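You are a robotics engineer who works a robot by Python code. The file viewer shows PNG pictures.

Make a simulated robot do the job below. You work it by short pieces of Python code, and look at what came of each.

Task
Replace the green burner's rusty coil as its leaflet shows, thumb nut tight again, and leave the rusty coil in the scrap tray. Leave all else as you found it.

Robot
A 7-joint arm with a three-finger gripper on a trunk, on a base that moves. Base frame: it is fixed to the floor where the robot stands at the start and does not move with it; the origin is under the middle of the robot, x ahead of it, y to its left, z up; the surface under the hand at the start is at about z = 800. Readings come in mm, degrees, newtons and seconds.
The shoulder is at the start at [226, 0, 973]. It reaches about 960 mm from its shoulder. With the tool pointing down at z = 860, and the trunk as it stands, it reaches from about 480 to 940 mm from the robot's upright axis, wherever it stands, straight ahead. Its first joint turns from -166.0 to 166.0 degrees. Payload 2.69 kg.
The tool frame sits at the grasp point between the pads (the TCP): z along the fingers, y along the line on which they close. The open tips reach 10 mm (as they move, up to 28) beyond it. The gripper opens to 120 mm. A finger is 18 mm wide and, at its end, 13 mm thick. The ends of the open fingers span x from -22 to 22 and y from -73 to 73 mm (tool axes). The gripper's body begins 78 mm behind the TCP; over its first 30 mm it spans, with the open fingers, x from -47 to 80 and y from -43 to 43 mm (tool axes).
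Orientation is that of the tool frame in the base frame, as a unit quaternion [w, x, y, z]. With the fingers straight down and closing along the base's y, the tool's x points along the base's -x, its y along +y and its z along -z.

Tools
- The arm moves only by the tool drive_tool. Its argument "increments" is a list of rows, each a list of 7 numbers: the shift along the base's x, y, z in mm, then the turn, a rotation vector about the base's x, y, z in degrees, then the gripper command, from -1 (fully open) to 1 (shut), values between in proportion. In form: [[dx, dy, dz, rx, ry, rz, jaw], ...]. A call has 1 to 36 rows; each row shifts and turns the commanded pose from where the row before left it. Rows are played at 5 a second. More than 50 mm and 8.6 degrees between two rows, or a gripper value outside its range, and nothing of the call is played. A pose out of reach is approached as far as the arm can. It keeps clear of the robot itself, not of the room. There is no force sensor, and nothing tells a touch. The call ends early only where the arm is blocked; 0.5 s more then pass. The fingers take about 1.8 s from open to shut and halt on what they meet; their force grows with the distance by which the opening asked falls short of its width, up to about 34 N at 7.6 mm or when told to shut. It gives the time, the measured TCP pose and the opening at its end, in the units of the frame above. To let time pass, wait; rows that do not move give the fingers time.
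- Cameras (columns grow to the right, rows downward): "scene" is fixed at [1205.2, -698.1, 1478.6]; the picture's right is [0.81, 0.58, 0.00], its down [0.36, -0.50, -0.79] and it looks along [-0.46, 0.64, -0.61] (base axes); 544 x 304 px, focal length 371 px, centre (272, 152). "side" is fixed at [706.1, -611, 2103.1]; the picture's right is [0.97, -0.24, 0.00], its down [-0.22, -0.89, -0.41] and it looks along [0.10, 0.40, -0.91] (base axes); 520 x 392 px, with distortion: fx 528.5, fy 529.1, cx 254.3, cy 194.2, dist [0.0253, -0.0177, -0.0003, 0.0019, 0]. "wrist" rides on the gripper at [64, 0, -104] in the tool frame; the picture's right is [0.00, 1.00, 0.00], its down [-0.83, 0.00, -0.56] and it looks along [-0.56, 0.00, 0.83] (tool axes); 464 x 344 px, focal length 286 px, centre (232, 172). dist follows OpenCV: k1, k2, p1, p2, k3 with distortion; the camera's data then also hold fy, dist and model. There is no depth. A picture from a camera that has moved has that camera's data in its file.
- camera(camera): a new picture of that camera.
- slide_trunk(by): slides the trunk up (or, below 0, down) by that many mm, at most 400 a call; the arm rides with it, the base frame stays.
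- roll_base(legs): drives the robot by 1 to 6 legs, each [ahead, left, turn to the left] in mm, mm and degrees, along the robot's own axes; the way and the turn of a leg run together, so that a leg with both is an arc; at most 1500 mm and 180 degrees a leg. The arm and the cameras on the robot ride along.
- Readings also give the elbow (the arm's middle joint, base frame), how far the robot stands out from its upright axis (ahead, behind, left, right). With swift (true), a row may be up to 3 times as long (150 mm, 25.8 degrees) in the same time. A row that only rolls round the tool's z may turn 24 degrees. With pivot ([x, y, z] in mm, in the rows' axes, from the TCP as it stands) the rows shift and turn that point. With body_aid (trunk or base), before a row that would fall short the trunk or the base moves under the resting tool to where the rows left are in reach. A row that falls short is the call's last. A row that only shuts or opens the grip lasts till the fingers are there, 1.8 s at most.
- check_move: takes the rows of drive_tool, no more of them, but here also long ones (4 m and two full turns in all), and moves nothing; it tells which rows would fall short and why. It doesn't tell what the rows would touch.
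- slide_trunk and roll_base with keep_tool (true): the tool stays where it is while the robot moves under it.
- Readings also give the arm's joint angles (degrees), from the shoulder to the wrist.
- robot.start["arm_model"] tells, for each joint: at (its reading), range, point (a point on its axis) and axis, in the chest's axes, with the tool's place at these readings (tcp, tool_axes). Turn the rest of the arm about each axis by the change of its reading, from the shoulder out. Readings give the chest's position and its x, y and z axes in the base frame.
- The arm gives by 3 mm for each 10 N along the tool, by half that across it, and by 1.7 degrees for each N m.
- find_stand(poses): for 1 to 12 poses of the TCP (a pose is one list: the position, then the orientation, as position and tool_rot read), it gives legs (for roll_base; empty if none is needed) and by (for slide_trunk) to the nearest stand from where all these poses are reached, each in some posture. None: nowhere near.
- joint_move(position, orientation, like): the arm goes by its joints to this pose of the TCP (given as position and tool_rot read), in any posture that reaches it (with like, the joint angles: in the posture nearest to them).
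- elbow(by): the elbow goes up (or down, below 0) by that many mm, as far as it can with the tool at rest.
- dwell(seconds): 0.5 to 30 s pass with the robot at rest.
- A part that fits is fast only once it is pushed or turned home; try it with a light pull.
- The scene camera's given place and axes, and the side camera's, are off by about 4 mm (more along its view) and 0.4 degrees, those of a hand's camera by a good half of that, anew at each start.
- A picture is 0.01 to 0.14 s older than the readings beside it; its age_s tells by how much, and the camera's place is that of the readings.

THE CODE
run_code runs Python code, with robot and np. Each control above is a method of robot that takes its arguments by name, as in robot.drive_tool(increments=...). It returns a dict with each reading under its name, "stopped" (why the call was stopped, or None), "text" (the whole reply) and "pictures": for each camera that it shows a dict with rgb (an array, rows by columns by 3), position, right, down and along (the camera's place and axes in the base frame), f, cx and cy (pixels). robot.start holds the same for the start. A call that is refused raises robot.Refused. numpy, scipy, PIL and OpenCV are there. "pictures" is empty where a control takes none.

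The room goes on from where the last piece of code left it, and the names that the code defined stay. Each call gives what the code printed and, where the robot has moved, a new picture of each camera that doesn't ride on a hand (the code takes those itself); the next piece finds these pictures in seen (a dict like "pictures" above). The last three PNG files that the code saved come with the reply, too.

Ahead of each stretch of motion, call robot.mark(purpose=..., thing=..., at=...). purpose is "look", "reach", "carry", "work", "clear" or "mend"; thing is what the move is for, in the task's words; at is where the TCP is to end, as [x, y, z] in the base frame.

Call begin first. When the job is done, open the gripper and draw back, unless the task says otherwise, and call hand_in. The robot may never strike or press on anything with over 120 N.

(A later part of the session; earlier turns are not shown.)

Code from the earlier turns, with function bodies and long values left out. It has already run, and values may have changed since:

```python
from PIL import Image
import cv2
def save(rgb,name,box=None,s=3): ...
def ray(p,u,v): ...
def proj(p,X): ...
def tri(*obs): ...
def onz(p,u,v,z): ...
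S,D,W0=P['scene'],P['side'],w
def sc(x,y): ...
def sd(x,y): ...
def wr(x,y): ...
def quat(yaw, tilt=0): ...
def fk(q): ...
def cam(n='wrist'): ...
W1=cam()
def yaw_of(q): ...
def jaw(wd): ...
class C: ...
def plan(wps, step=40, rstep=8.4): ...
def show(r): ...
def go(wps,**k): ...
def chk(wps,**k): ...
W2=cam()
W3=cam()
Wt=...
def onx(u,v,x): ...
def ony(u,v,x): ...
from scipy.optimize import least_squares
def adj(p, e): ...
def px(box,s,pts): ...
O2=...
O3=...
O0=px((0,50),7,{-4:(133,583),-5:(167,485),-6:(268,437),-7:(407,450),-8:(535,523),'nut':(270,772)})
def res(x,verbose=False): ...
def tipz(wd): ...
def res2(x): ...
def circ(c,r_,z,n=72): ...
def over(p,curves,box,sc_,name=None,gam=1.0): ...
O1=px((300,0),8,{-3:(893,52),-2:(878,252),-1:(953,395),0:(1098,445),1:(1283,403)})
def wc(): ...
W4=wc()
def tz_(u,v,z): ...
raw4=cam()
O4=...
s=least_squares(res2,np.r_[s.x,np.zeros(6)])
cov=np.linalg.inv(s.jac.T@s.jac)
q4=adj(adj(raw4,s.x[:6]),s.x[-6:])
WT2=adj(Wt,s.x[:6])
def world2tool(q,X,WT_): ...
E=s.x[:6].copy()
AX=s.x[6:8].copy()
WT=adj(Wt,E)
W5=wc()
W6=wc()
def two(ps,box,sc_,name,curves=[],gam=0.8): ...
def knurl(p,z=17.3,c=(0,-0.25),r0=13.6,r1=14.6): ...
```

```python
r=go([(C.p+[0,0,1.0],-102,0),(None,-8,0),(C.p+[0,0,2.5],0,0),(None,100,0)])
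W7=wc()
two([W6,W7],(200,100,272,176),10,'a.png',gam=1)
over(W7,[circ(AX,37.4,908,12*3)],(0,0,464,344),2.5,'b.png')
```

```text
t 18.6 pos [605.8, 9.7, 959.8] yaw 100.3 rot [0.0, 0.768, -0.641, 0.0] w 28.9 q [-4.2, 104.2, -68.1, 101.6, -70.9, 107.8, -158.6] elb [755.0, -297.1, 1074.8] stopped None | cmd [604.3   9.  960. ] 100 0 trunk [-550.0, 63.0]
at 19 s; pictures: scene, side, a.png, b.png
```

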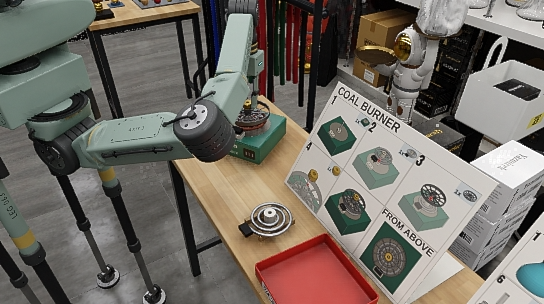

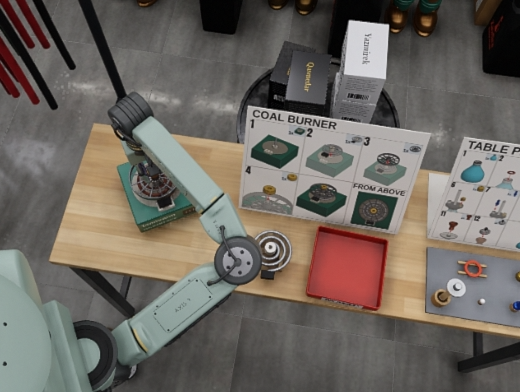

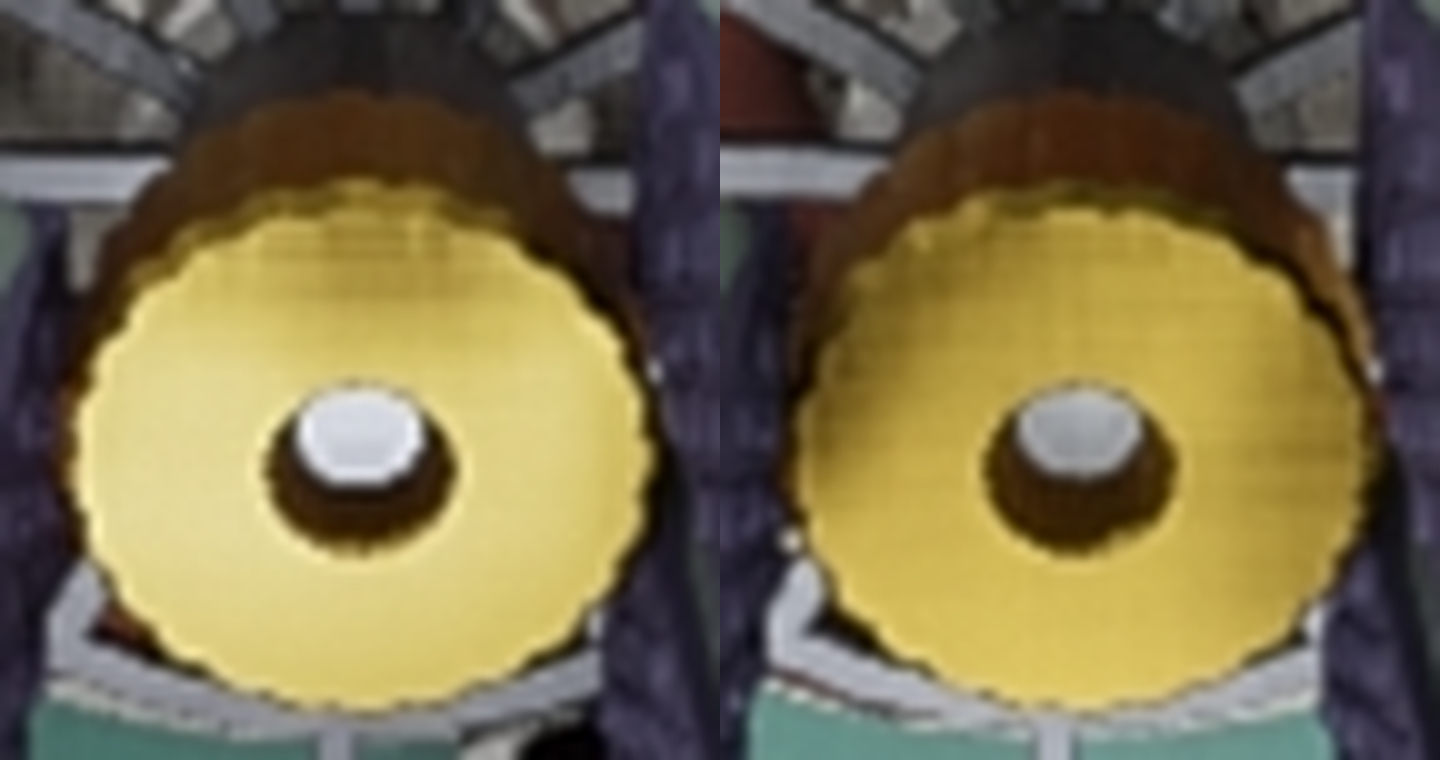

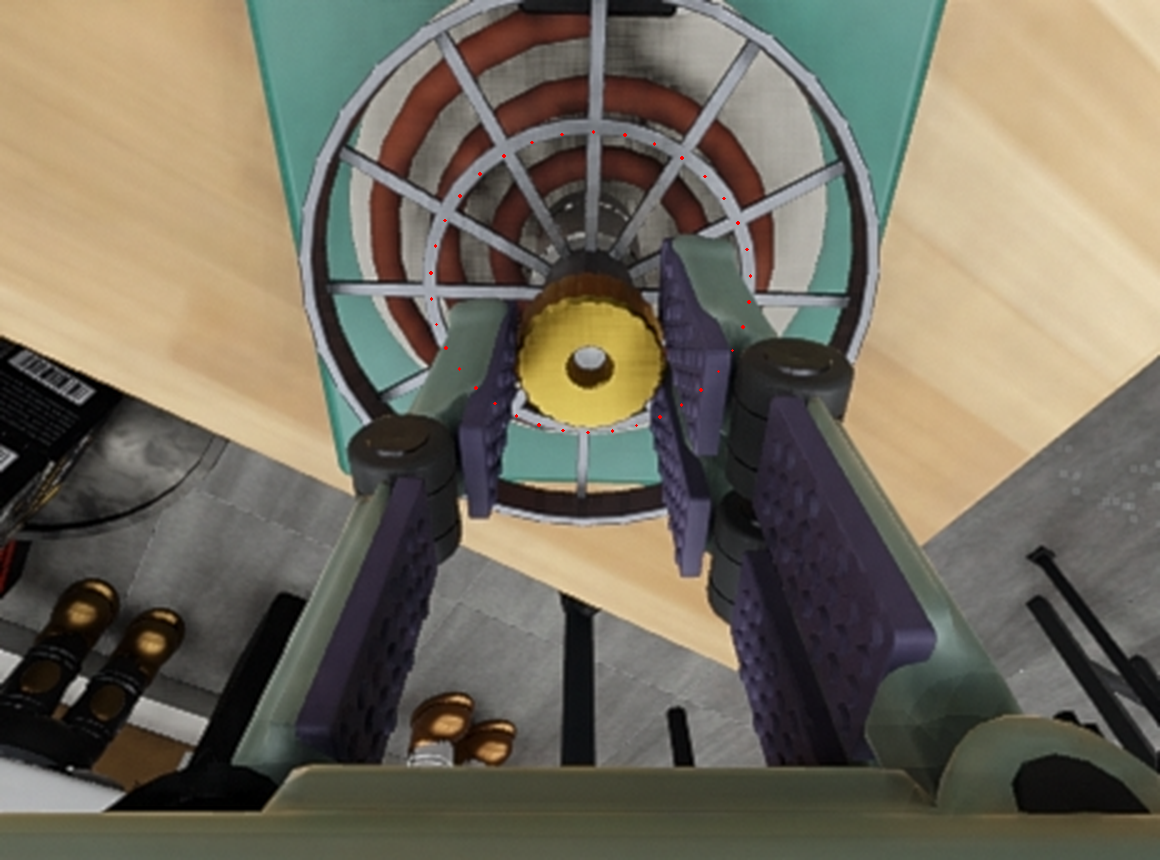

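```python
def stud_edge(p):
    # lower edge of the stud's top and of the nut's hole, in px rows
    g=p['rgb'].astype(float)[130:160,234:238].mean(1); return g[:,2].round().astype(int).tolist()
z0=958.9
r=go([([*C.p[:2],z0],None,42),(None,-228,42),(None,None,0)])
Wa=wc()
r=go([(None,-110,0),([*C.p[:2],z0+1.6],-102,0),(None,-8,0),([*C.p[:2],z0+3.4],0,0),(None,102,0)])
Wb=wc()
for p in (W5,W6,W7,Wa,Wb): print(stud_edge(p))
two([Wa,Wb],(200,100,272,176),10,'a.png',gam=1)
over(Wb,[circ(AX,37.4,908,12*3)],(0,0,464,344),2.5,'b.png')
```

```text
t 22.8 pos [606.2, 9.7, 960.6] yaw 131.7 rot [-0.004, 0.913, -0.409, 0.0] w 29.2 q [-0.3, 115.4, -76.2, 101.7, -62.4, 96.9, 165.3] elb [740.8, -321.7, 1137.3] stopped None | cmd [604.3   9.  958.9] -228 0 trunk [-550.0, 63.0]
t 26.7 pos [605.1, 9.4, 962.0] yaw 102.2 rot [-0.002, 0.778, -0.628, 0.0] w 29.0 q [-3.8, 105.5, -68.6, 101.4, -69.9, 106.9, -161.0] elb [754.1, -300.3, 1079.9] stopped None | cmd [604.3   9.  962.3] 102 0 trunk [-550.0, 63.0]
[84, 88, 89, 92, 96, 97, 98, 112, 131, 194, 220, 221, 220, 219, 212, 208, 211, 214, 154, 55, 9, 6, 0, 8, 60, 92, 132, 131, 129, 129]
[76, 83, 90, 92, 96, 103, 110, 124, 131, 204, 224, 223, 223, 221, 212, 209, 215, 220, 97, 12, 13, 8, 2, 2, 40, 92, 146, 142, 136, 135]
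[64, 65, 68, 70, 68, 71, 75, 87, 95, 156, 179, 174, 168, 160, 155, 154, 152, 83, 21, 8, 6, 5, 4, 0, 6, 50, 102, 93, 89, 90]
[70, 73, 74, 77, 79, 86, 92, 107, 163, 181, 178, 172, 167, 165, 164, 163, 102, 30, 6, 4, 2, 0, 9, 56, 82, 109, 108, 106, 106, 106]
[59, 62, 65, 67, 66, 72, 82, 98, 138, 151, 148, 142, 141, 136, 135, 64, 13, 7, 5, 4, 4, 4, 0, 2, 39, 96, 86, 82, 83, 84]
at 27 s; pictures: scene, side, a.png, b.png
```

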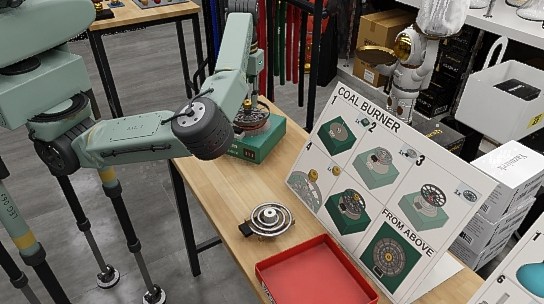

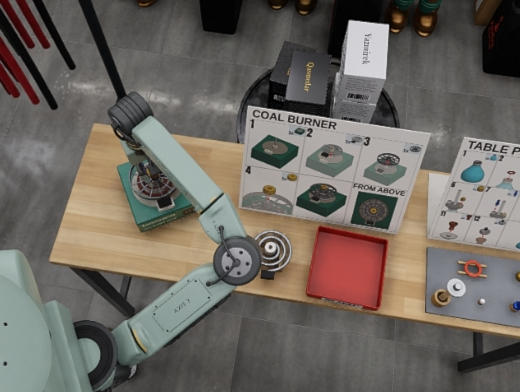

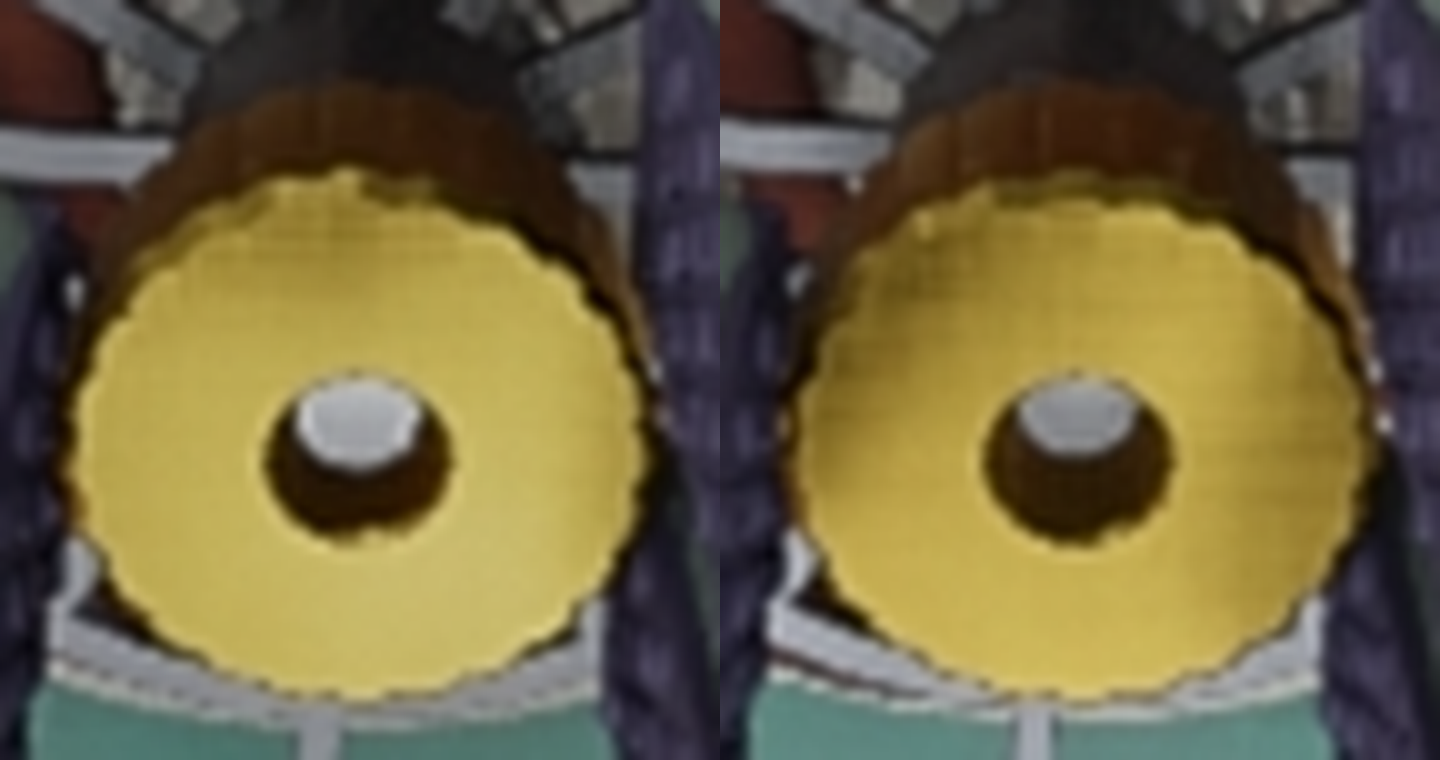

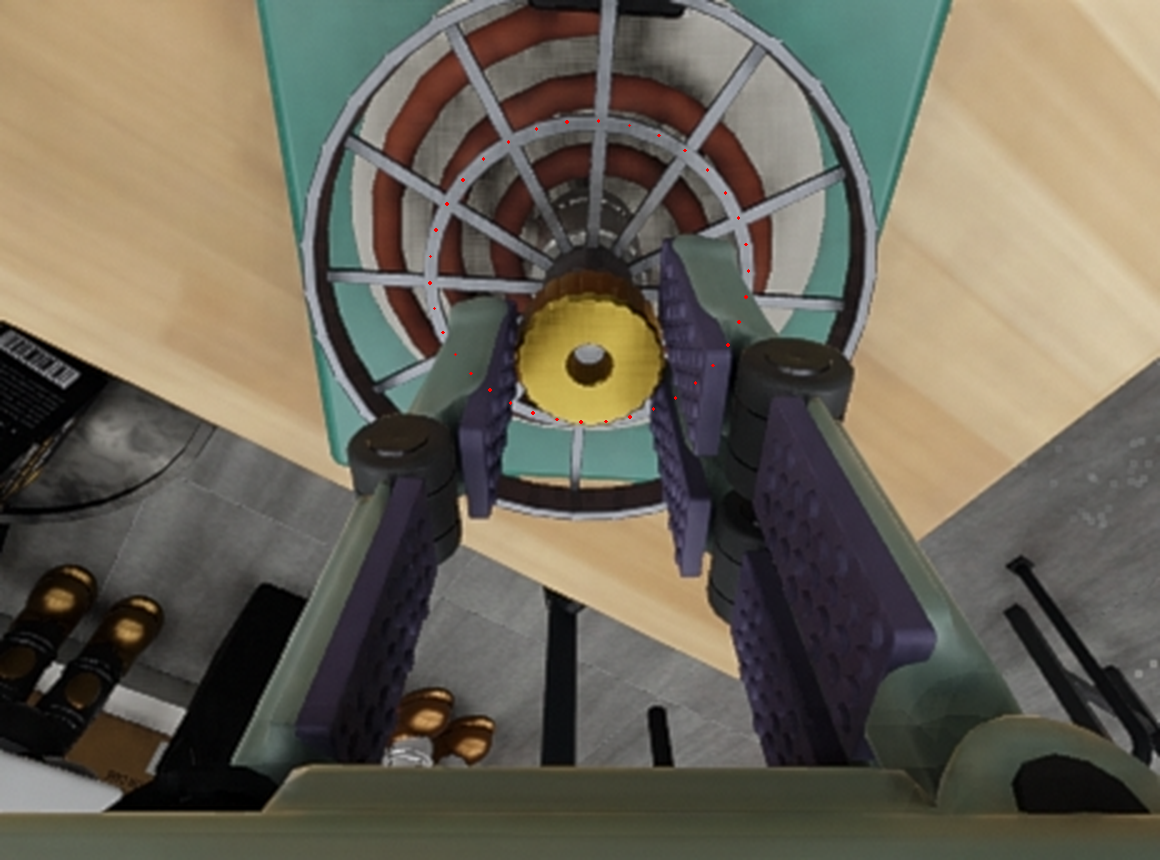

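```python
def unscrew(z0):
    r=go([([*C.p[:2],z0],None,42),(None,-228,42),(None,None,0)])
    Wa=wc()
    r=go([(None,-110,0),([*C.p[:2],z0+1.8],-102,0),(None,-8,0),([*C.p[:2],z0+3.8],0,0),(None,102,0)])
    Wb=wc()
    for p in (Wa,Wb): print(stud_edge(p))
    two([Wa,Wb],(200,100,272,176),10,'a.png',gam=1)
    over(Wb,[circ(AX,37.4,908,12*3)],(0,0,464,344),2.5,'b.png')
    return Wa,Wb
Wa,Wb=unscrew(959.2)
```

```text
t 31.1 pos [605.0, 10.3, 960.3] yaw 131.7 rot [-0.003, 0.912, -0.409, 0.0] w 29.0 q [0.1, 116.9, -77.3, 101.7, -61.2, 95.6, 164.7] elb [734.1, -322.1, 1141.9] stopped None | cmd [604.3   9.  959.2] -228 0 trunk [-550.0, 63.0]
t 35.2 pos [605.4, 10.9, 961.5] yaw 102.0 rot [0.0, 0.777, -0.629, -0.001] w 29.0 q [-3.4, 106.3, -69.3, 101.5, -69.3, 106.0, -161.1] elb [751.5, -305.2, 1085.1] stopped None | cmd [604.3   9.  963. ] 102 0 trunk [-550.0, 63.0]
[77, 79, 81, 83, 86, 90, 90, 102, 120, 154, 188, 178, 167, 162, 154, 141, 90, 28, 8, 6, 4, 3, 1, 0, 18, 69, 124, 120, 116, 117]
[62, 64, 67, 70, 68, 69, 71, 82, 98, 95, 126, 121, 118, 121, 118, 70, 20, 9, 6, 4, 4, 5, 4, 0, 1, 33, 99, 93, 88, 90]
at 35 s; pictures: scene, side, a.png, b.png
```

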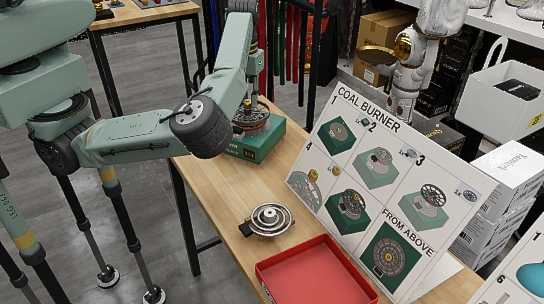

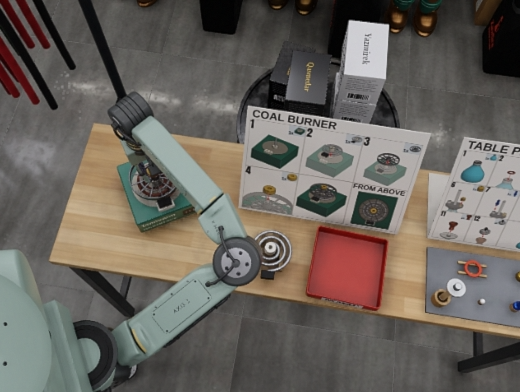

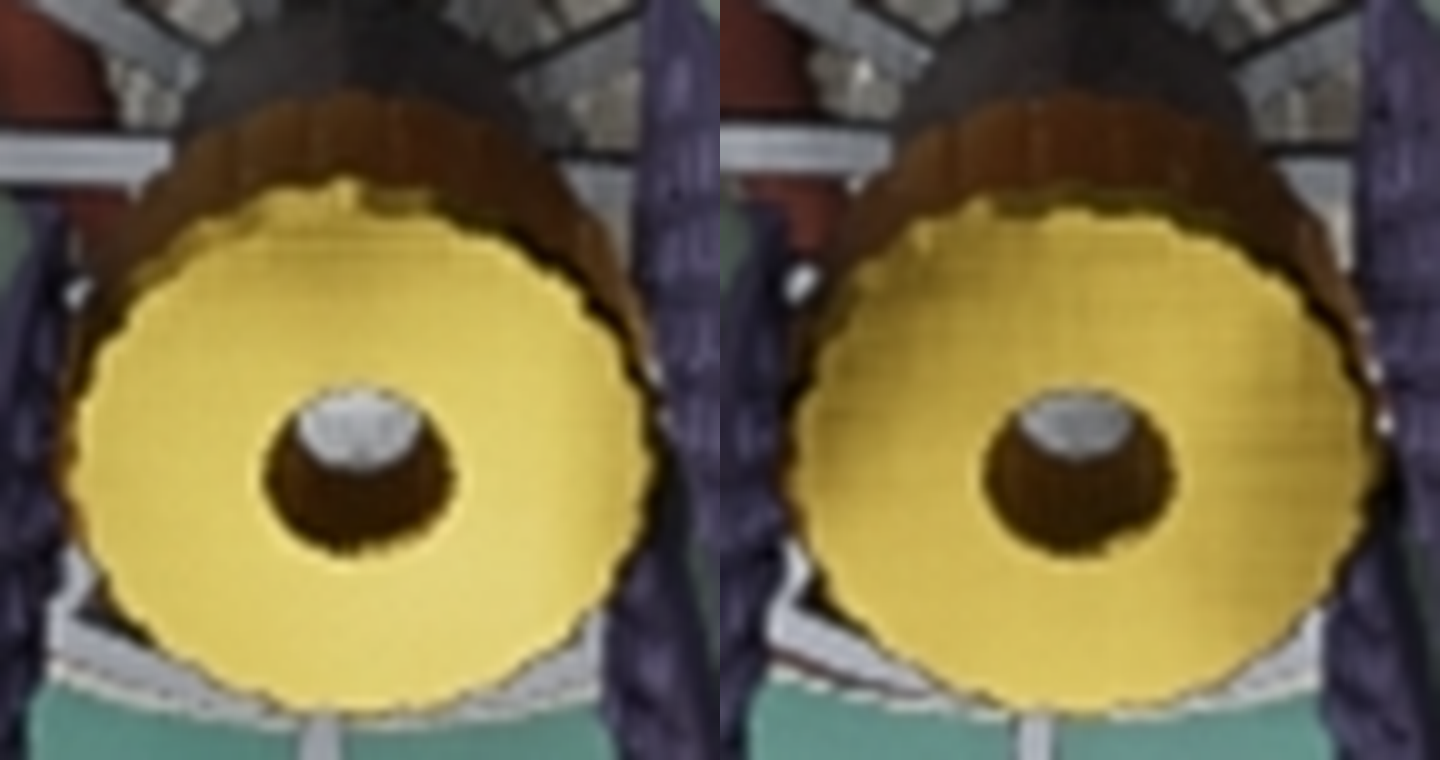

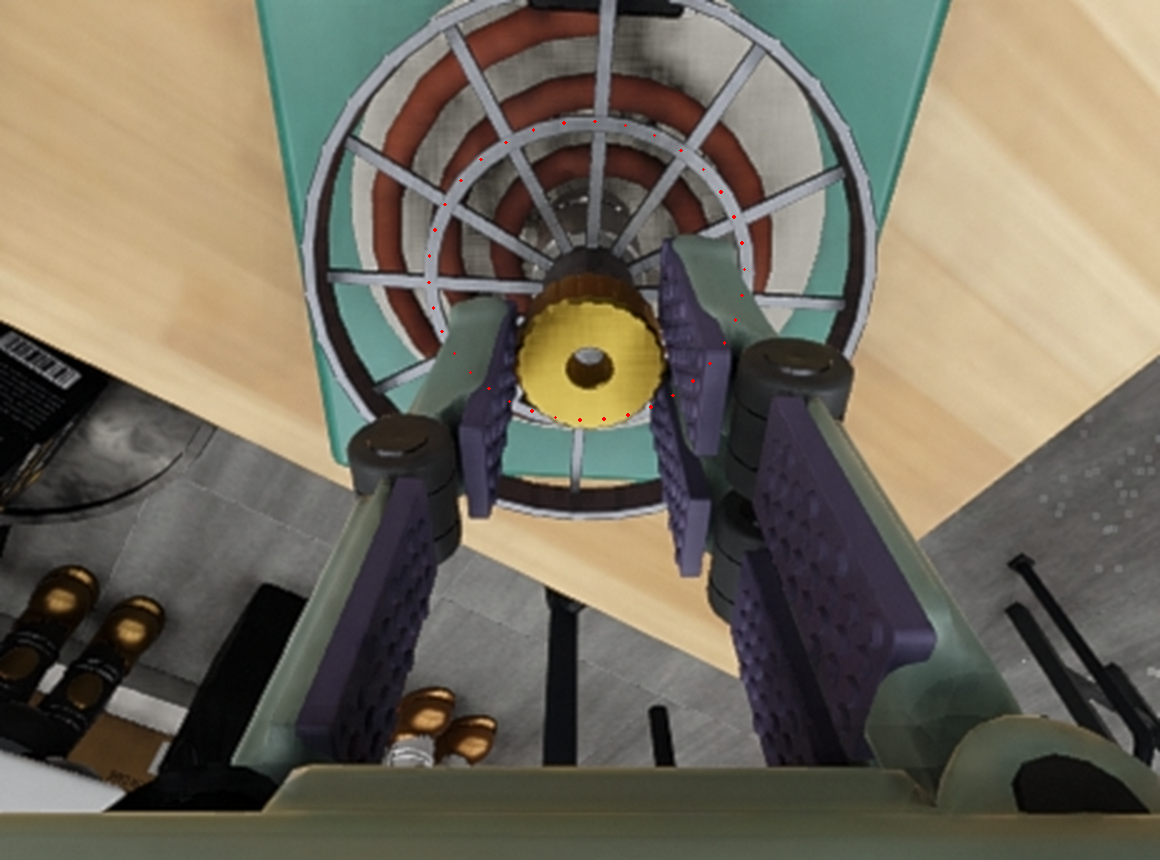

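```python
Wa,Wb=unscrew(960.5)
```

```text
t 39.6 pos [605.2, 11.1, 961.3] yaw 131.7 rot [-0.002, 0.913, -0.409, -0.001] w 29.0 q [0.3, 118.3, -78.4, 101.6, -60.0, 94.4, 163.8] elb [731.3, -324.8, 1149.8] stopped None | cmd [604.3   9.  960.5] -228 0 trunk [-550.0, 63.0]
t 43.5 pos [604.7, 9.0, 962.7] yaw 102.2 rot [-0.002, 0.778, -0.628, 0.001] w 29.0 q [-3.8, 105.7, -68.6, 101.4, -69.8, 106.9, -160.9] elb [753.1, -300.7, 1081.1] stopped None | cmd [604.3   9.  964.3] 102 0 trunk [-550.0, 63.0]
[74, 78, 78, 82, 85, 87, 87, 97, 111, 75, 108, 105, 98, 100, 94, 69, 24, 7, 5, 4, 3, 3, 2, 0, 16, 76, 117, 120, 117, 117]
[57, 59, 62, 65, 64, 64, 63, 73, 87, 43, 45, 57, 61, 60, 40, 14, 8, 6, 5, 6, 5, 5, 6, 2, 0, 24, 91, 89, 83, 83]
at 43 s; pictures: scene, side, a.png, b.png
```

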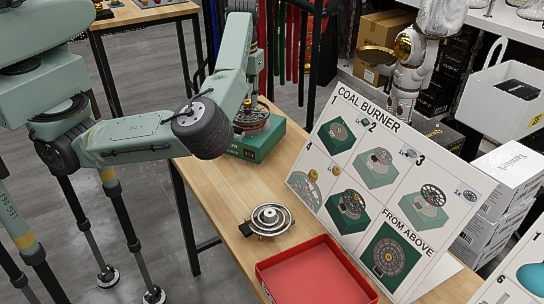

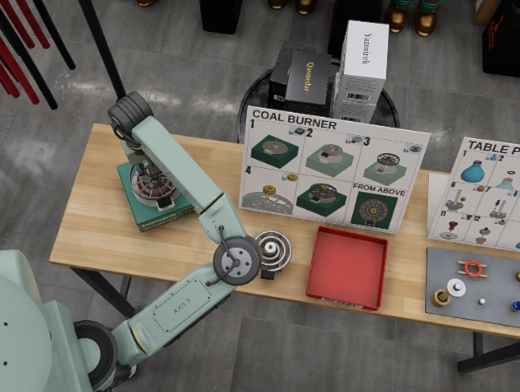

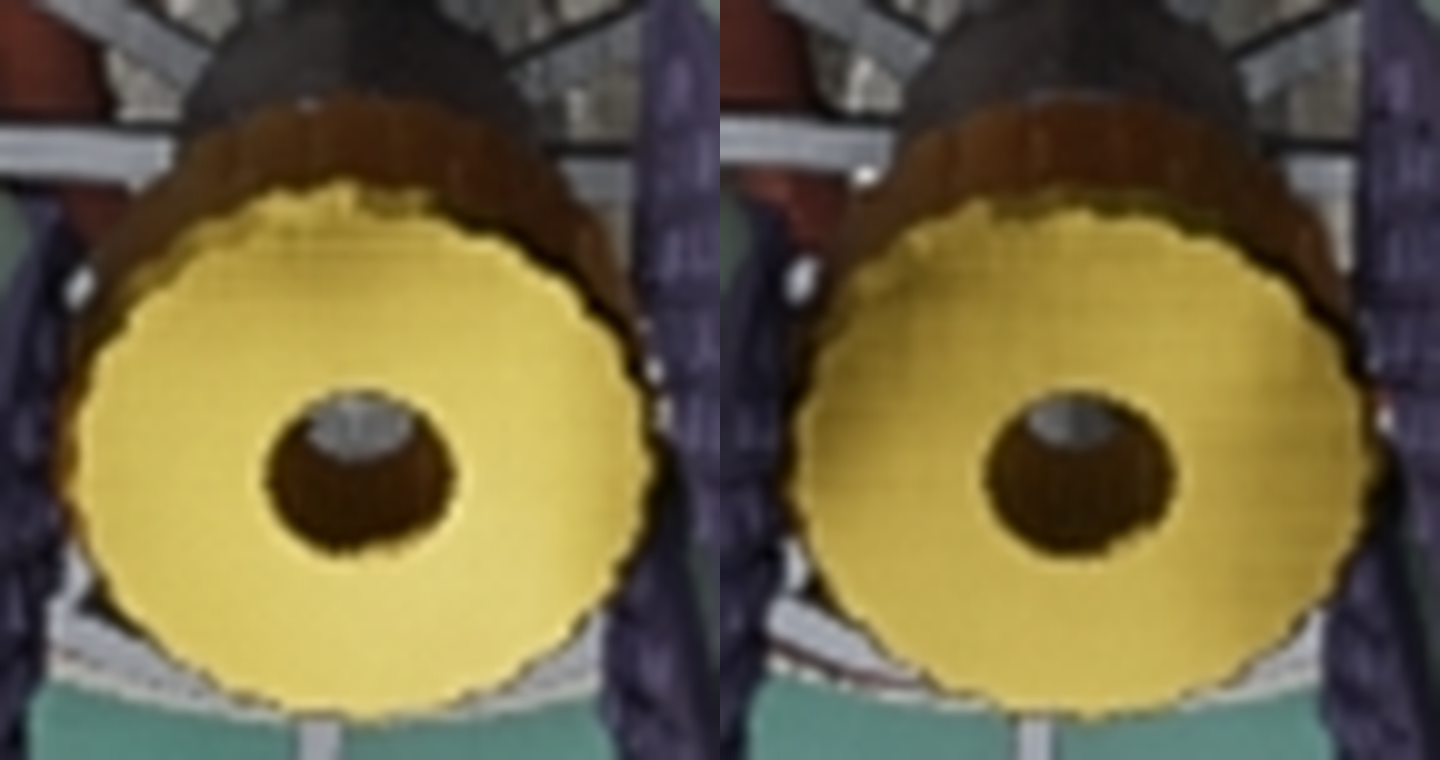

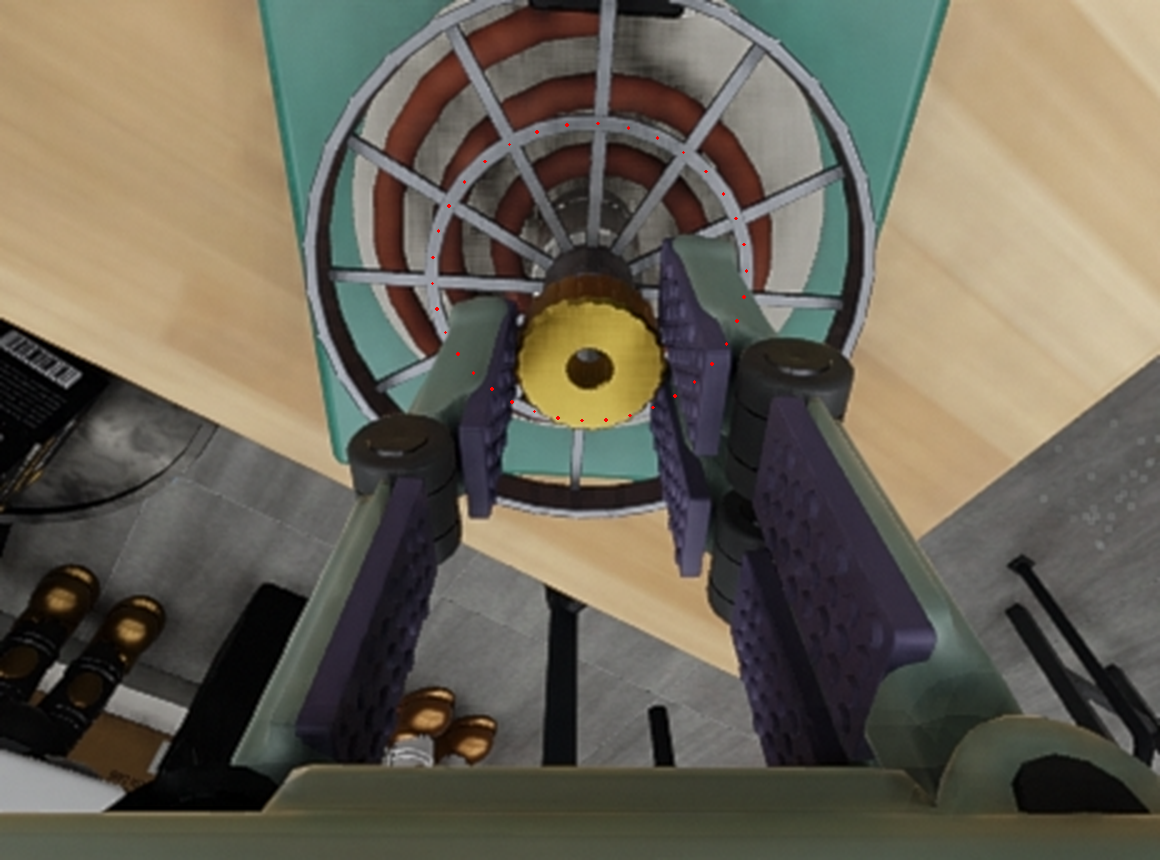

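```python
Wa,Wb=unscrew(961.7)
```

```text
t 47.9 pos [605.1, 10.6, 963.7] yaw 131.6 rot [-0.002, 0.912, -0.41, 0.0] w 29.2 q [0.2, 118.1, -77.8, 101.5, -60.3, 94.9, 164.2] elb [731.9, -325.6, 1149.1] stopped None | cmd [604.3   9.  961.7] -228 0 trunk [-550.0, 63.0]
t 51.8 pos [605.5, 9.6, 965.7] yaw 102.3 rot [-0.001, 0.779, -0.627, 0.001] w 29.2 q [-3.4, 106.9, -69.4, 101.2, -68.8, 105.9, -161.4] elb [751.6, -299.4, 1088.8] stopped None | cmd [604.3   9.  965.5] 102 0 trunk [-550.0, 63.0]
[73, 74, 77, 80, 83, 89, 96, 92, 32, 16, 34, 37, 32, 17, 8, 6, 4, 4, 4, 3, 3, 0, 8, 54, 86, 122, 120, 117, 117, 116]
[60, 64, 68, 70, 69, 76, 83, 80, 14, 0, 1, 15, 13, 10, 9, 8, 10, 9, 10, 9, 8, 7, 1, 2, 44, 104, 94, 90, 90, 90]
at 52 s; pictures: scene, side, a.png, b.png
```

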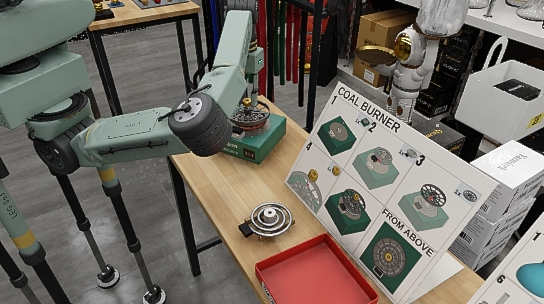

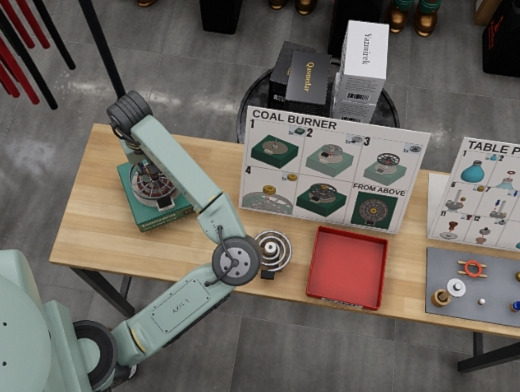

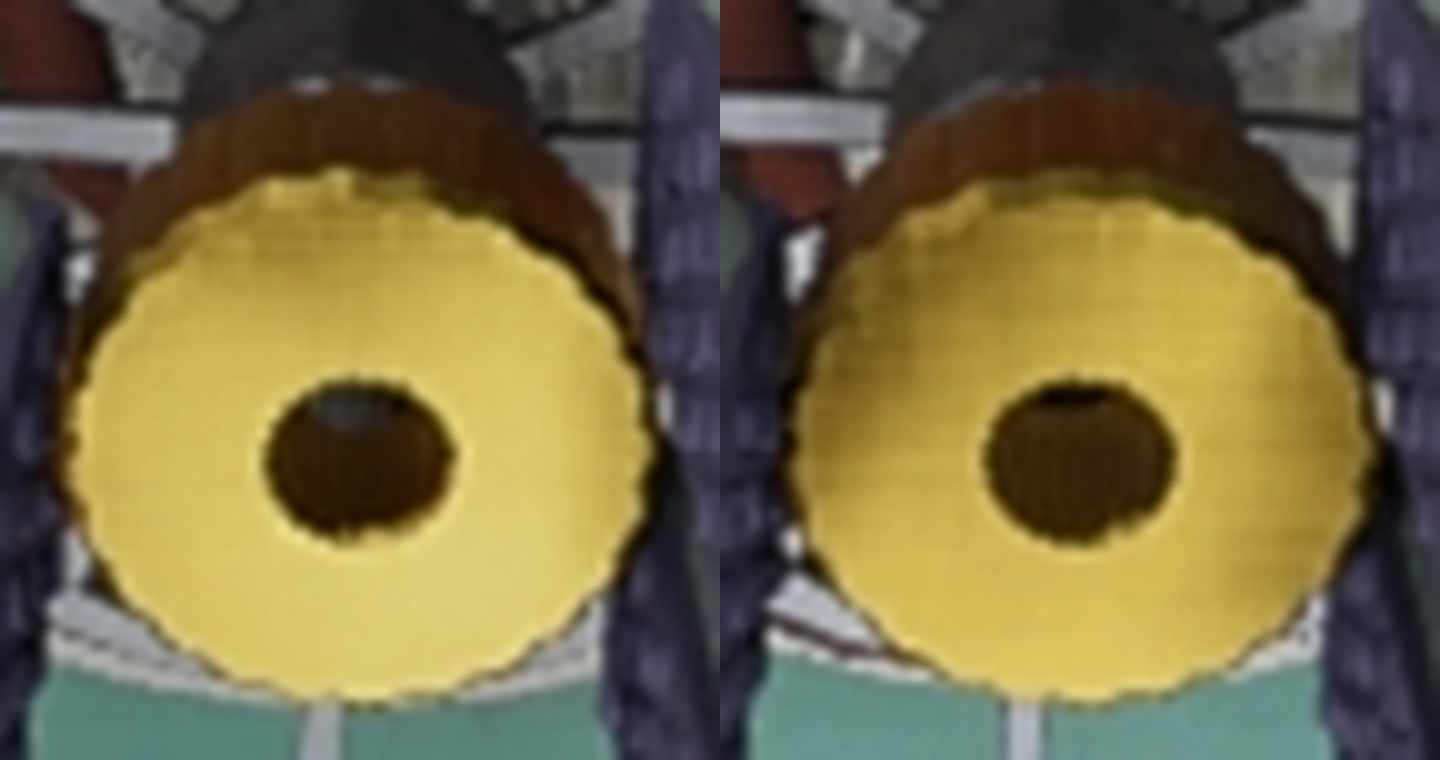

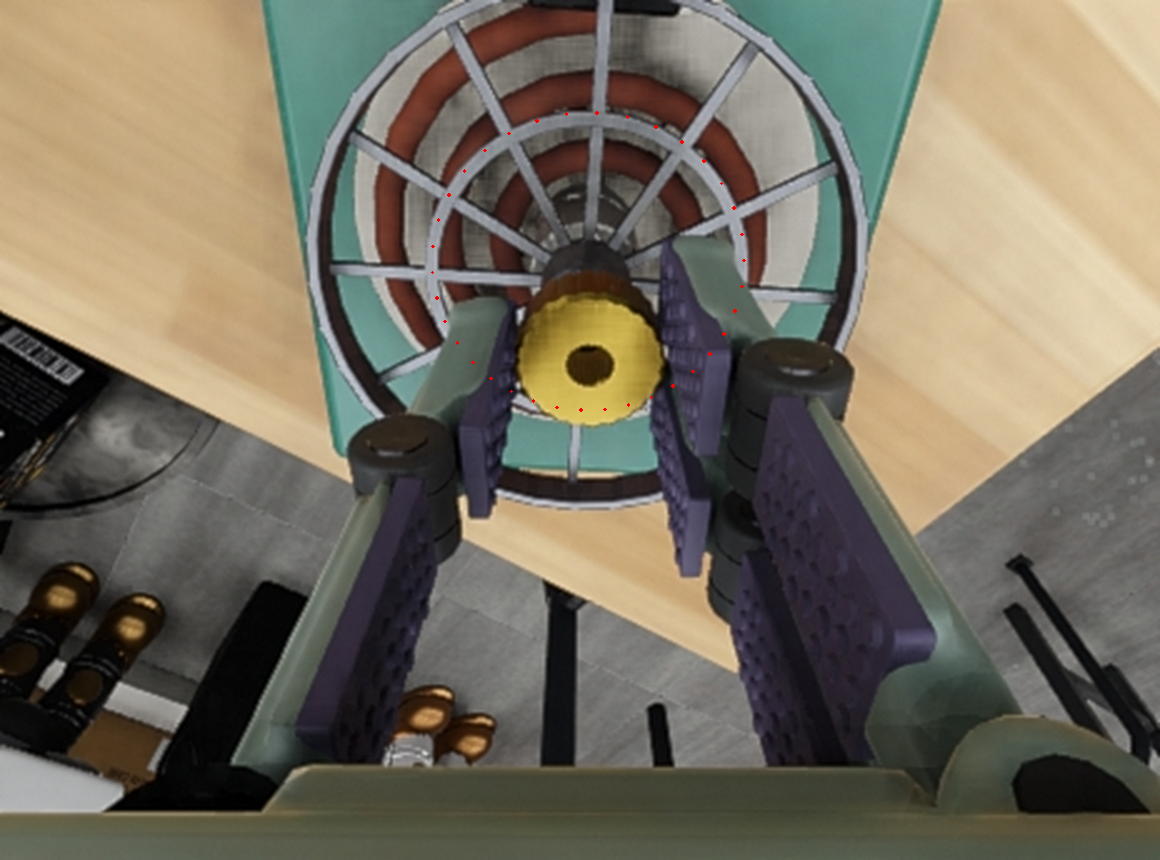

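```python
robot.mark(purpose="carry",thing="thumb nut",at=[560,-135,829])
r=go([([*C.p[:2],970.5],None,0)])
Wc=wc(); two([Wb,Wc],(180,70,292,182),6.4,'a.png',[circ(AX,11,908,24),circ(AX,11,929.5,24)])
over(Wc,[circ(AX,37.4,908,12*3)],(0,0,464,344),2.5,'b.png')
```

```text
t 52.5 pos [603.4, 9.4, 971.2] yaw 102.2 rot [0.0, 0.778, -0.628, 0.001] w 29.2 q [-3.6, 107.3, -68.9, 100.7, -68.3, 106.4, -161.3] elb [751.6, -299.9, 1092.4] stopped None | cmd [604.3   9.  970.5] 102 0 trunk [-550.0, 63.0]
at 53 s; pictures: scene, side, a.png, b.png
```

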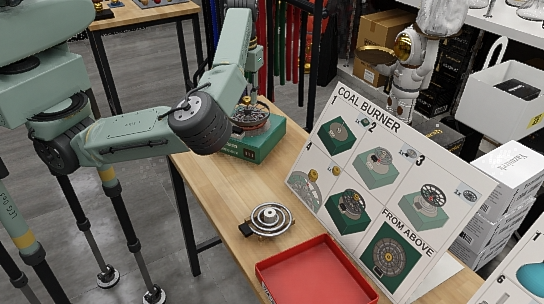

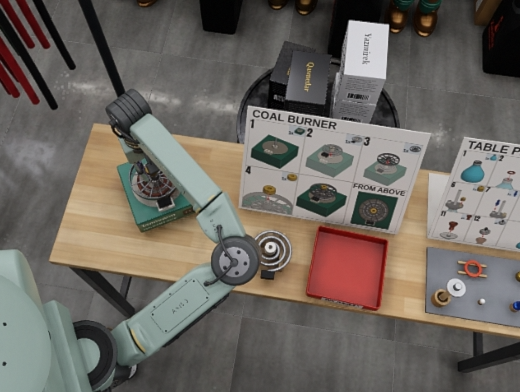

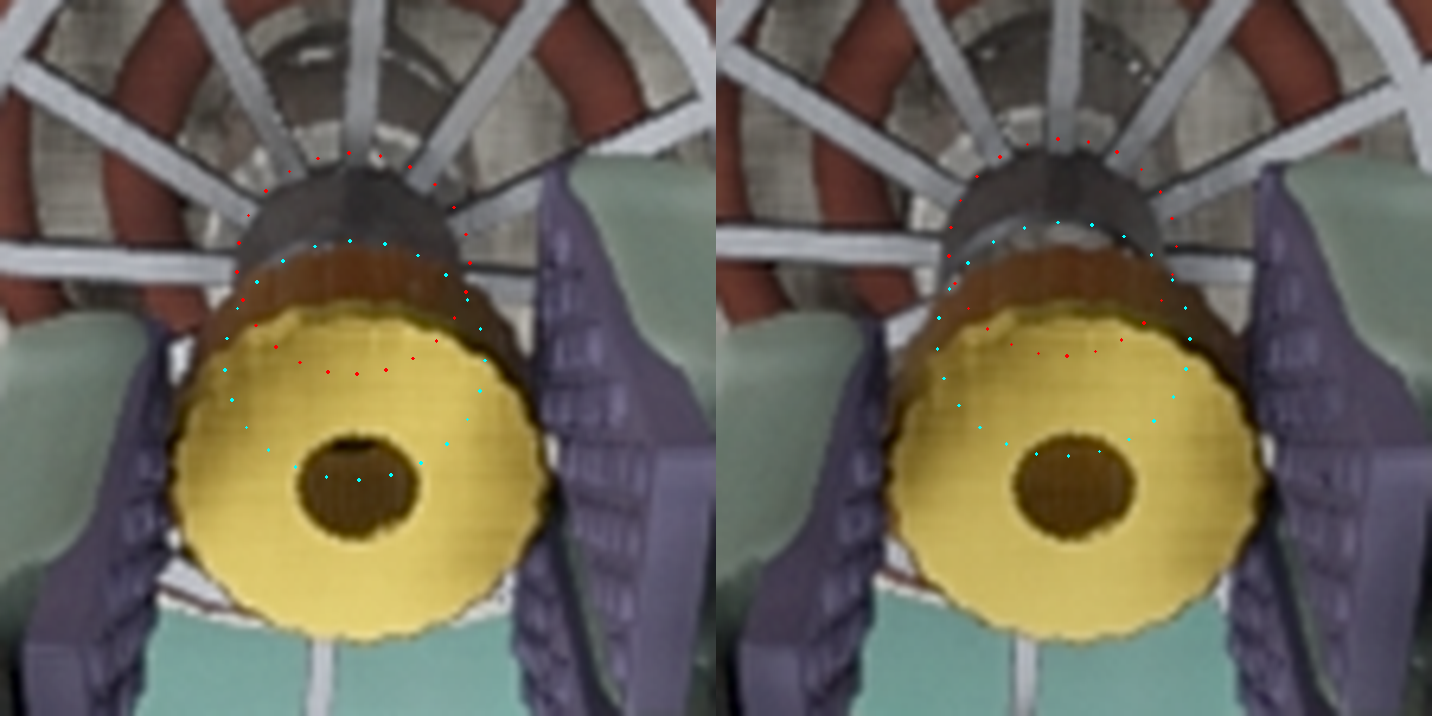

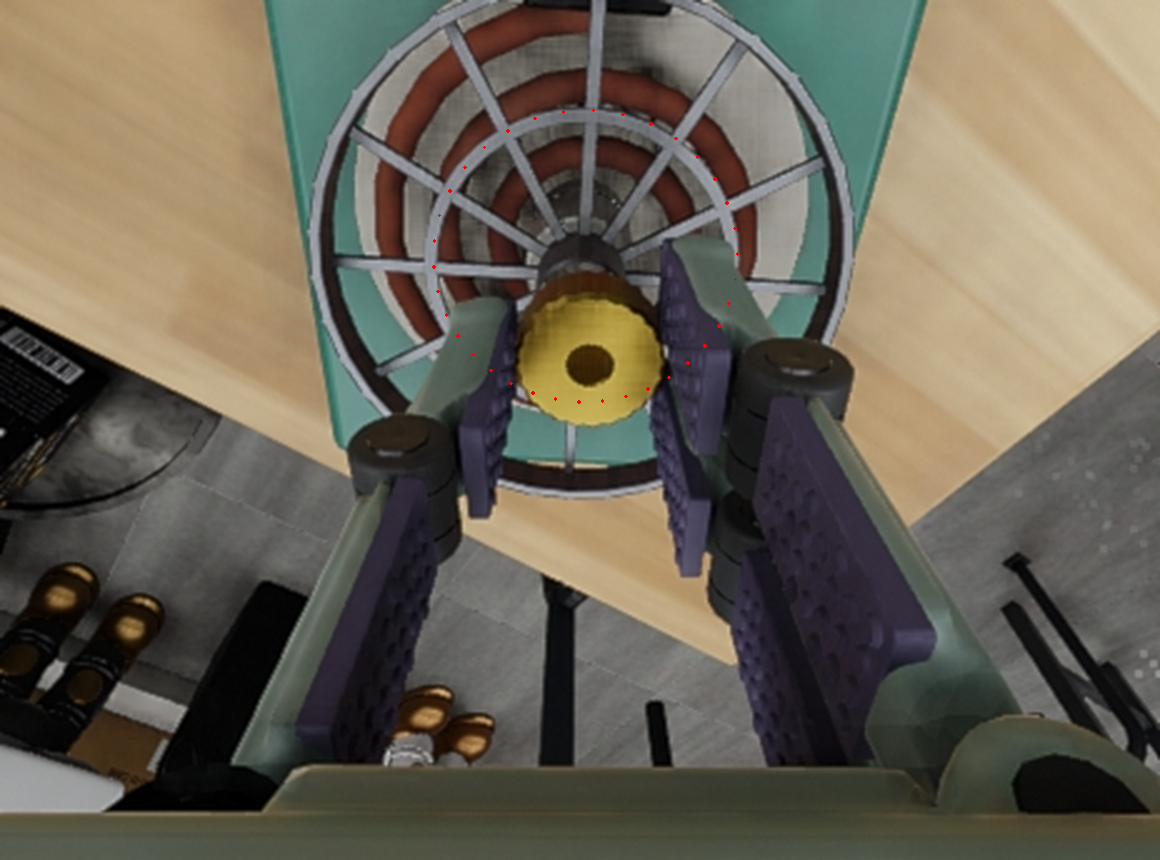

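```python
wps=[([604.3,9,988],None,0,20),([592,-70,980],None,0),([578,-130,925],None,0),([575,-145,865],None,0,30)]
chk(wps+[([575,-145,828],None,0)])
r=go(wps)
Wd=wc(); save(Wd['rgb'],'a.png',None,2.5)
```

```text
11 every row is in reach
t 54.9 pos [575.9, -146.1, 864.9] yaw 102.1 rot [-0.001, 0.778, -0.629, 0.001] w 29.2 q [17.8, 96.4, -68.0, 136.6, -69.4, 100.1, -150.1] elb [786.7, -428.1, 1024.8] stopped None | cmd [ 575. -145.  865.] 102 0 trunk [-550.0, 63.0]
at 55 s; pictures: scene, side, a.png
```

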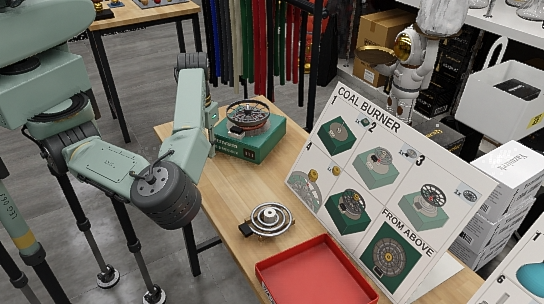

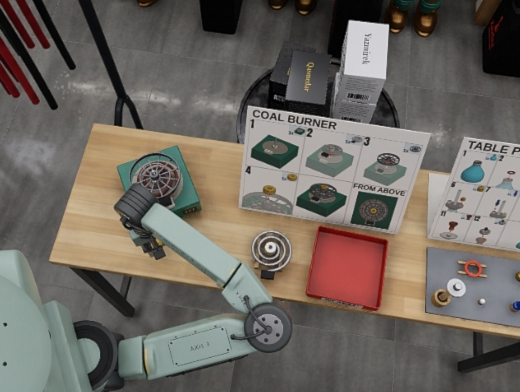

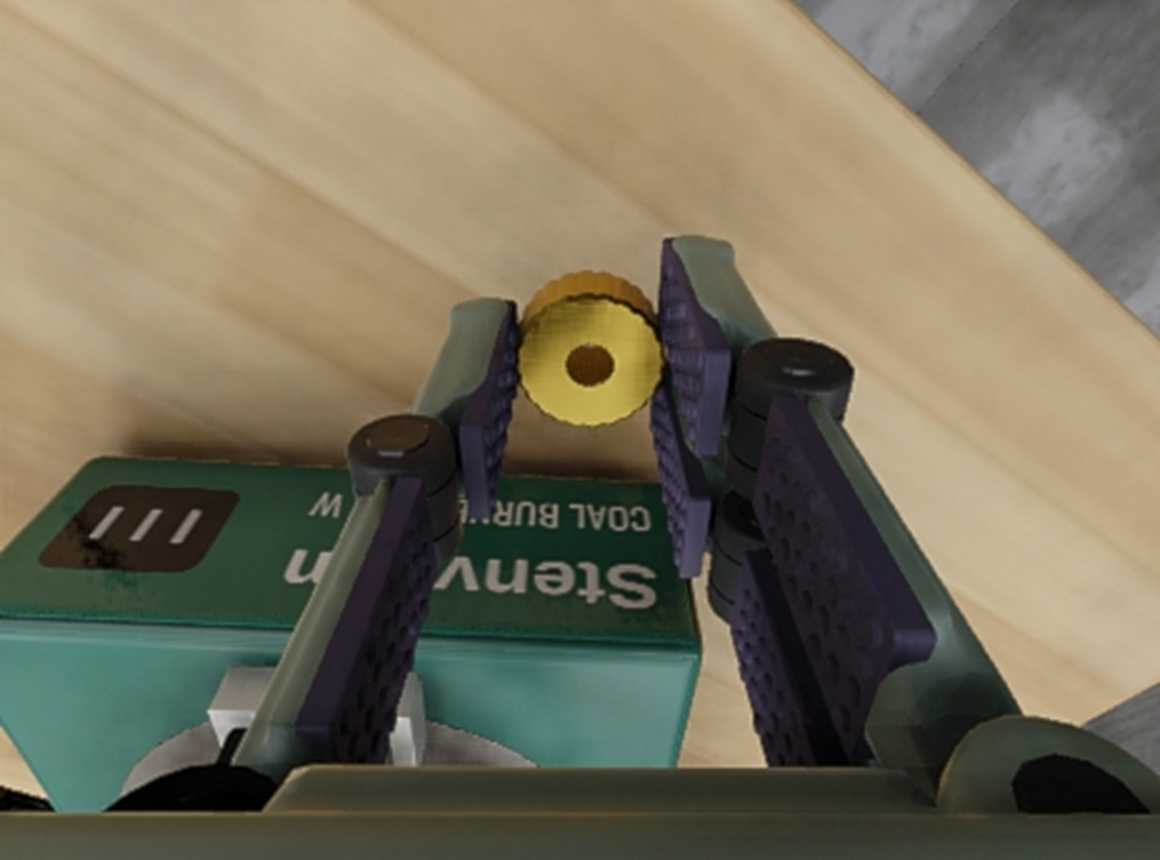

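```python
n_=np.array([0.394,0.919]);t_=np.array([0.919,-0.394])
for z in (795,800,805):
    print(z)
    for nm,p,pts in(('d',Wd,[(793,0),(1160,338)]),('1',adj(W1,E),[(398,0),(255,330)]),('2',adj(W2,E),[(0,250),(900,683)]),('6',W6,[(113,591),(1160,628)])):
        print(nm,[(round(float(onz(p,u/2.5,v/2.5,z)[:2]@t_)),round(float(onz(p,u/2.5,v/2.5,z)[:2]@n_),1)) for u,v in pts])
print('burner FR bottom',tri((Wd,92/2.5,457/2.5),(adj(W1,E),300+60/8,575/8)))
print('burner FL top',tri((Wd,700/2.5,652/2.5),(adj(W2,E),361/2.5,304/2.5),(W6,510/2.5,542/2.5)))
print('FR top',tri((adj(W1,E),300+160/8,708/8),(adj(W2,E),764/2.5,311/2.5),(W6,955/2.5,352/2.5)))
```

```text
795
d [(584, 19.6), (445, 17.9)]
1 [(702, 20.2), (903, 22.5)]
2 [(363, 15.4), (996, 25.8)]
6 [(313, 13.2), (885, 22.0)]
800
d [(585, 20.2), (450, 18.4)]
1 [(701, 20.9), (899, 23.2)]
2 [(365, 19.2), (989, 29.4)]
6 [(317, 18.7), (878, 27.5)]
805
d [(586, 20.7), (455, 19.1)]
1 [(700, 21.8), (896, 24.0)]
2 [(368, 23.2), (983, 33.0)]
6 [(321, 24.4), (872, 32.8)]
burner FR bottom (array([696.3, -68.1, 812.6]), [0.8, 0.8])
burner FL top (array([537.1, -90.2, 867.1]), [0.8, 0.4, 1.2])
FR top (array([700. , -63.8, 865.8]), [0.7, 1.9, 1.1])
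at 55 s; pictures: none, as the robot has not moved
```

```python
r=go([([575,-145,836],None,0,30),([575,-145,827.5],None,0,4.5)])
We=wc(); two([Wd,We],(172,80,292,200),6,'a.png')
```

```text
t 55.9 pos [574.0, -144.7, 831.7] yaw 102.1 rot [-0.001, 0.778, -0.629, 0.001] w 29.2 q [18.2, 94.1, -73.1, 138.7, -74.6, 98.0, -149.8] elb [790.7, -431.7, 1008.8] stopped None | cmd [ 575.  -145.   827.5] 102 0 trunk [-550.0, 63.0]
at 56 s; pictures: scene, side, a.png
```

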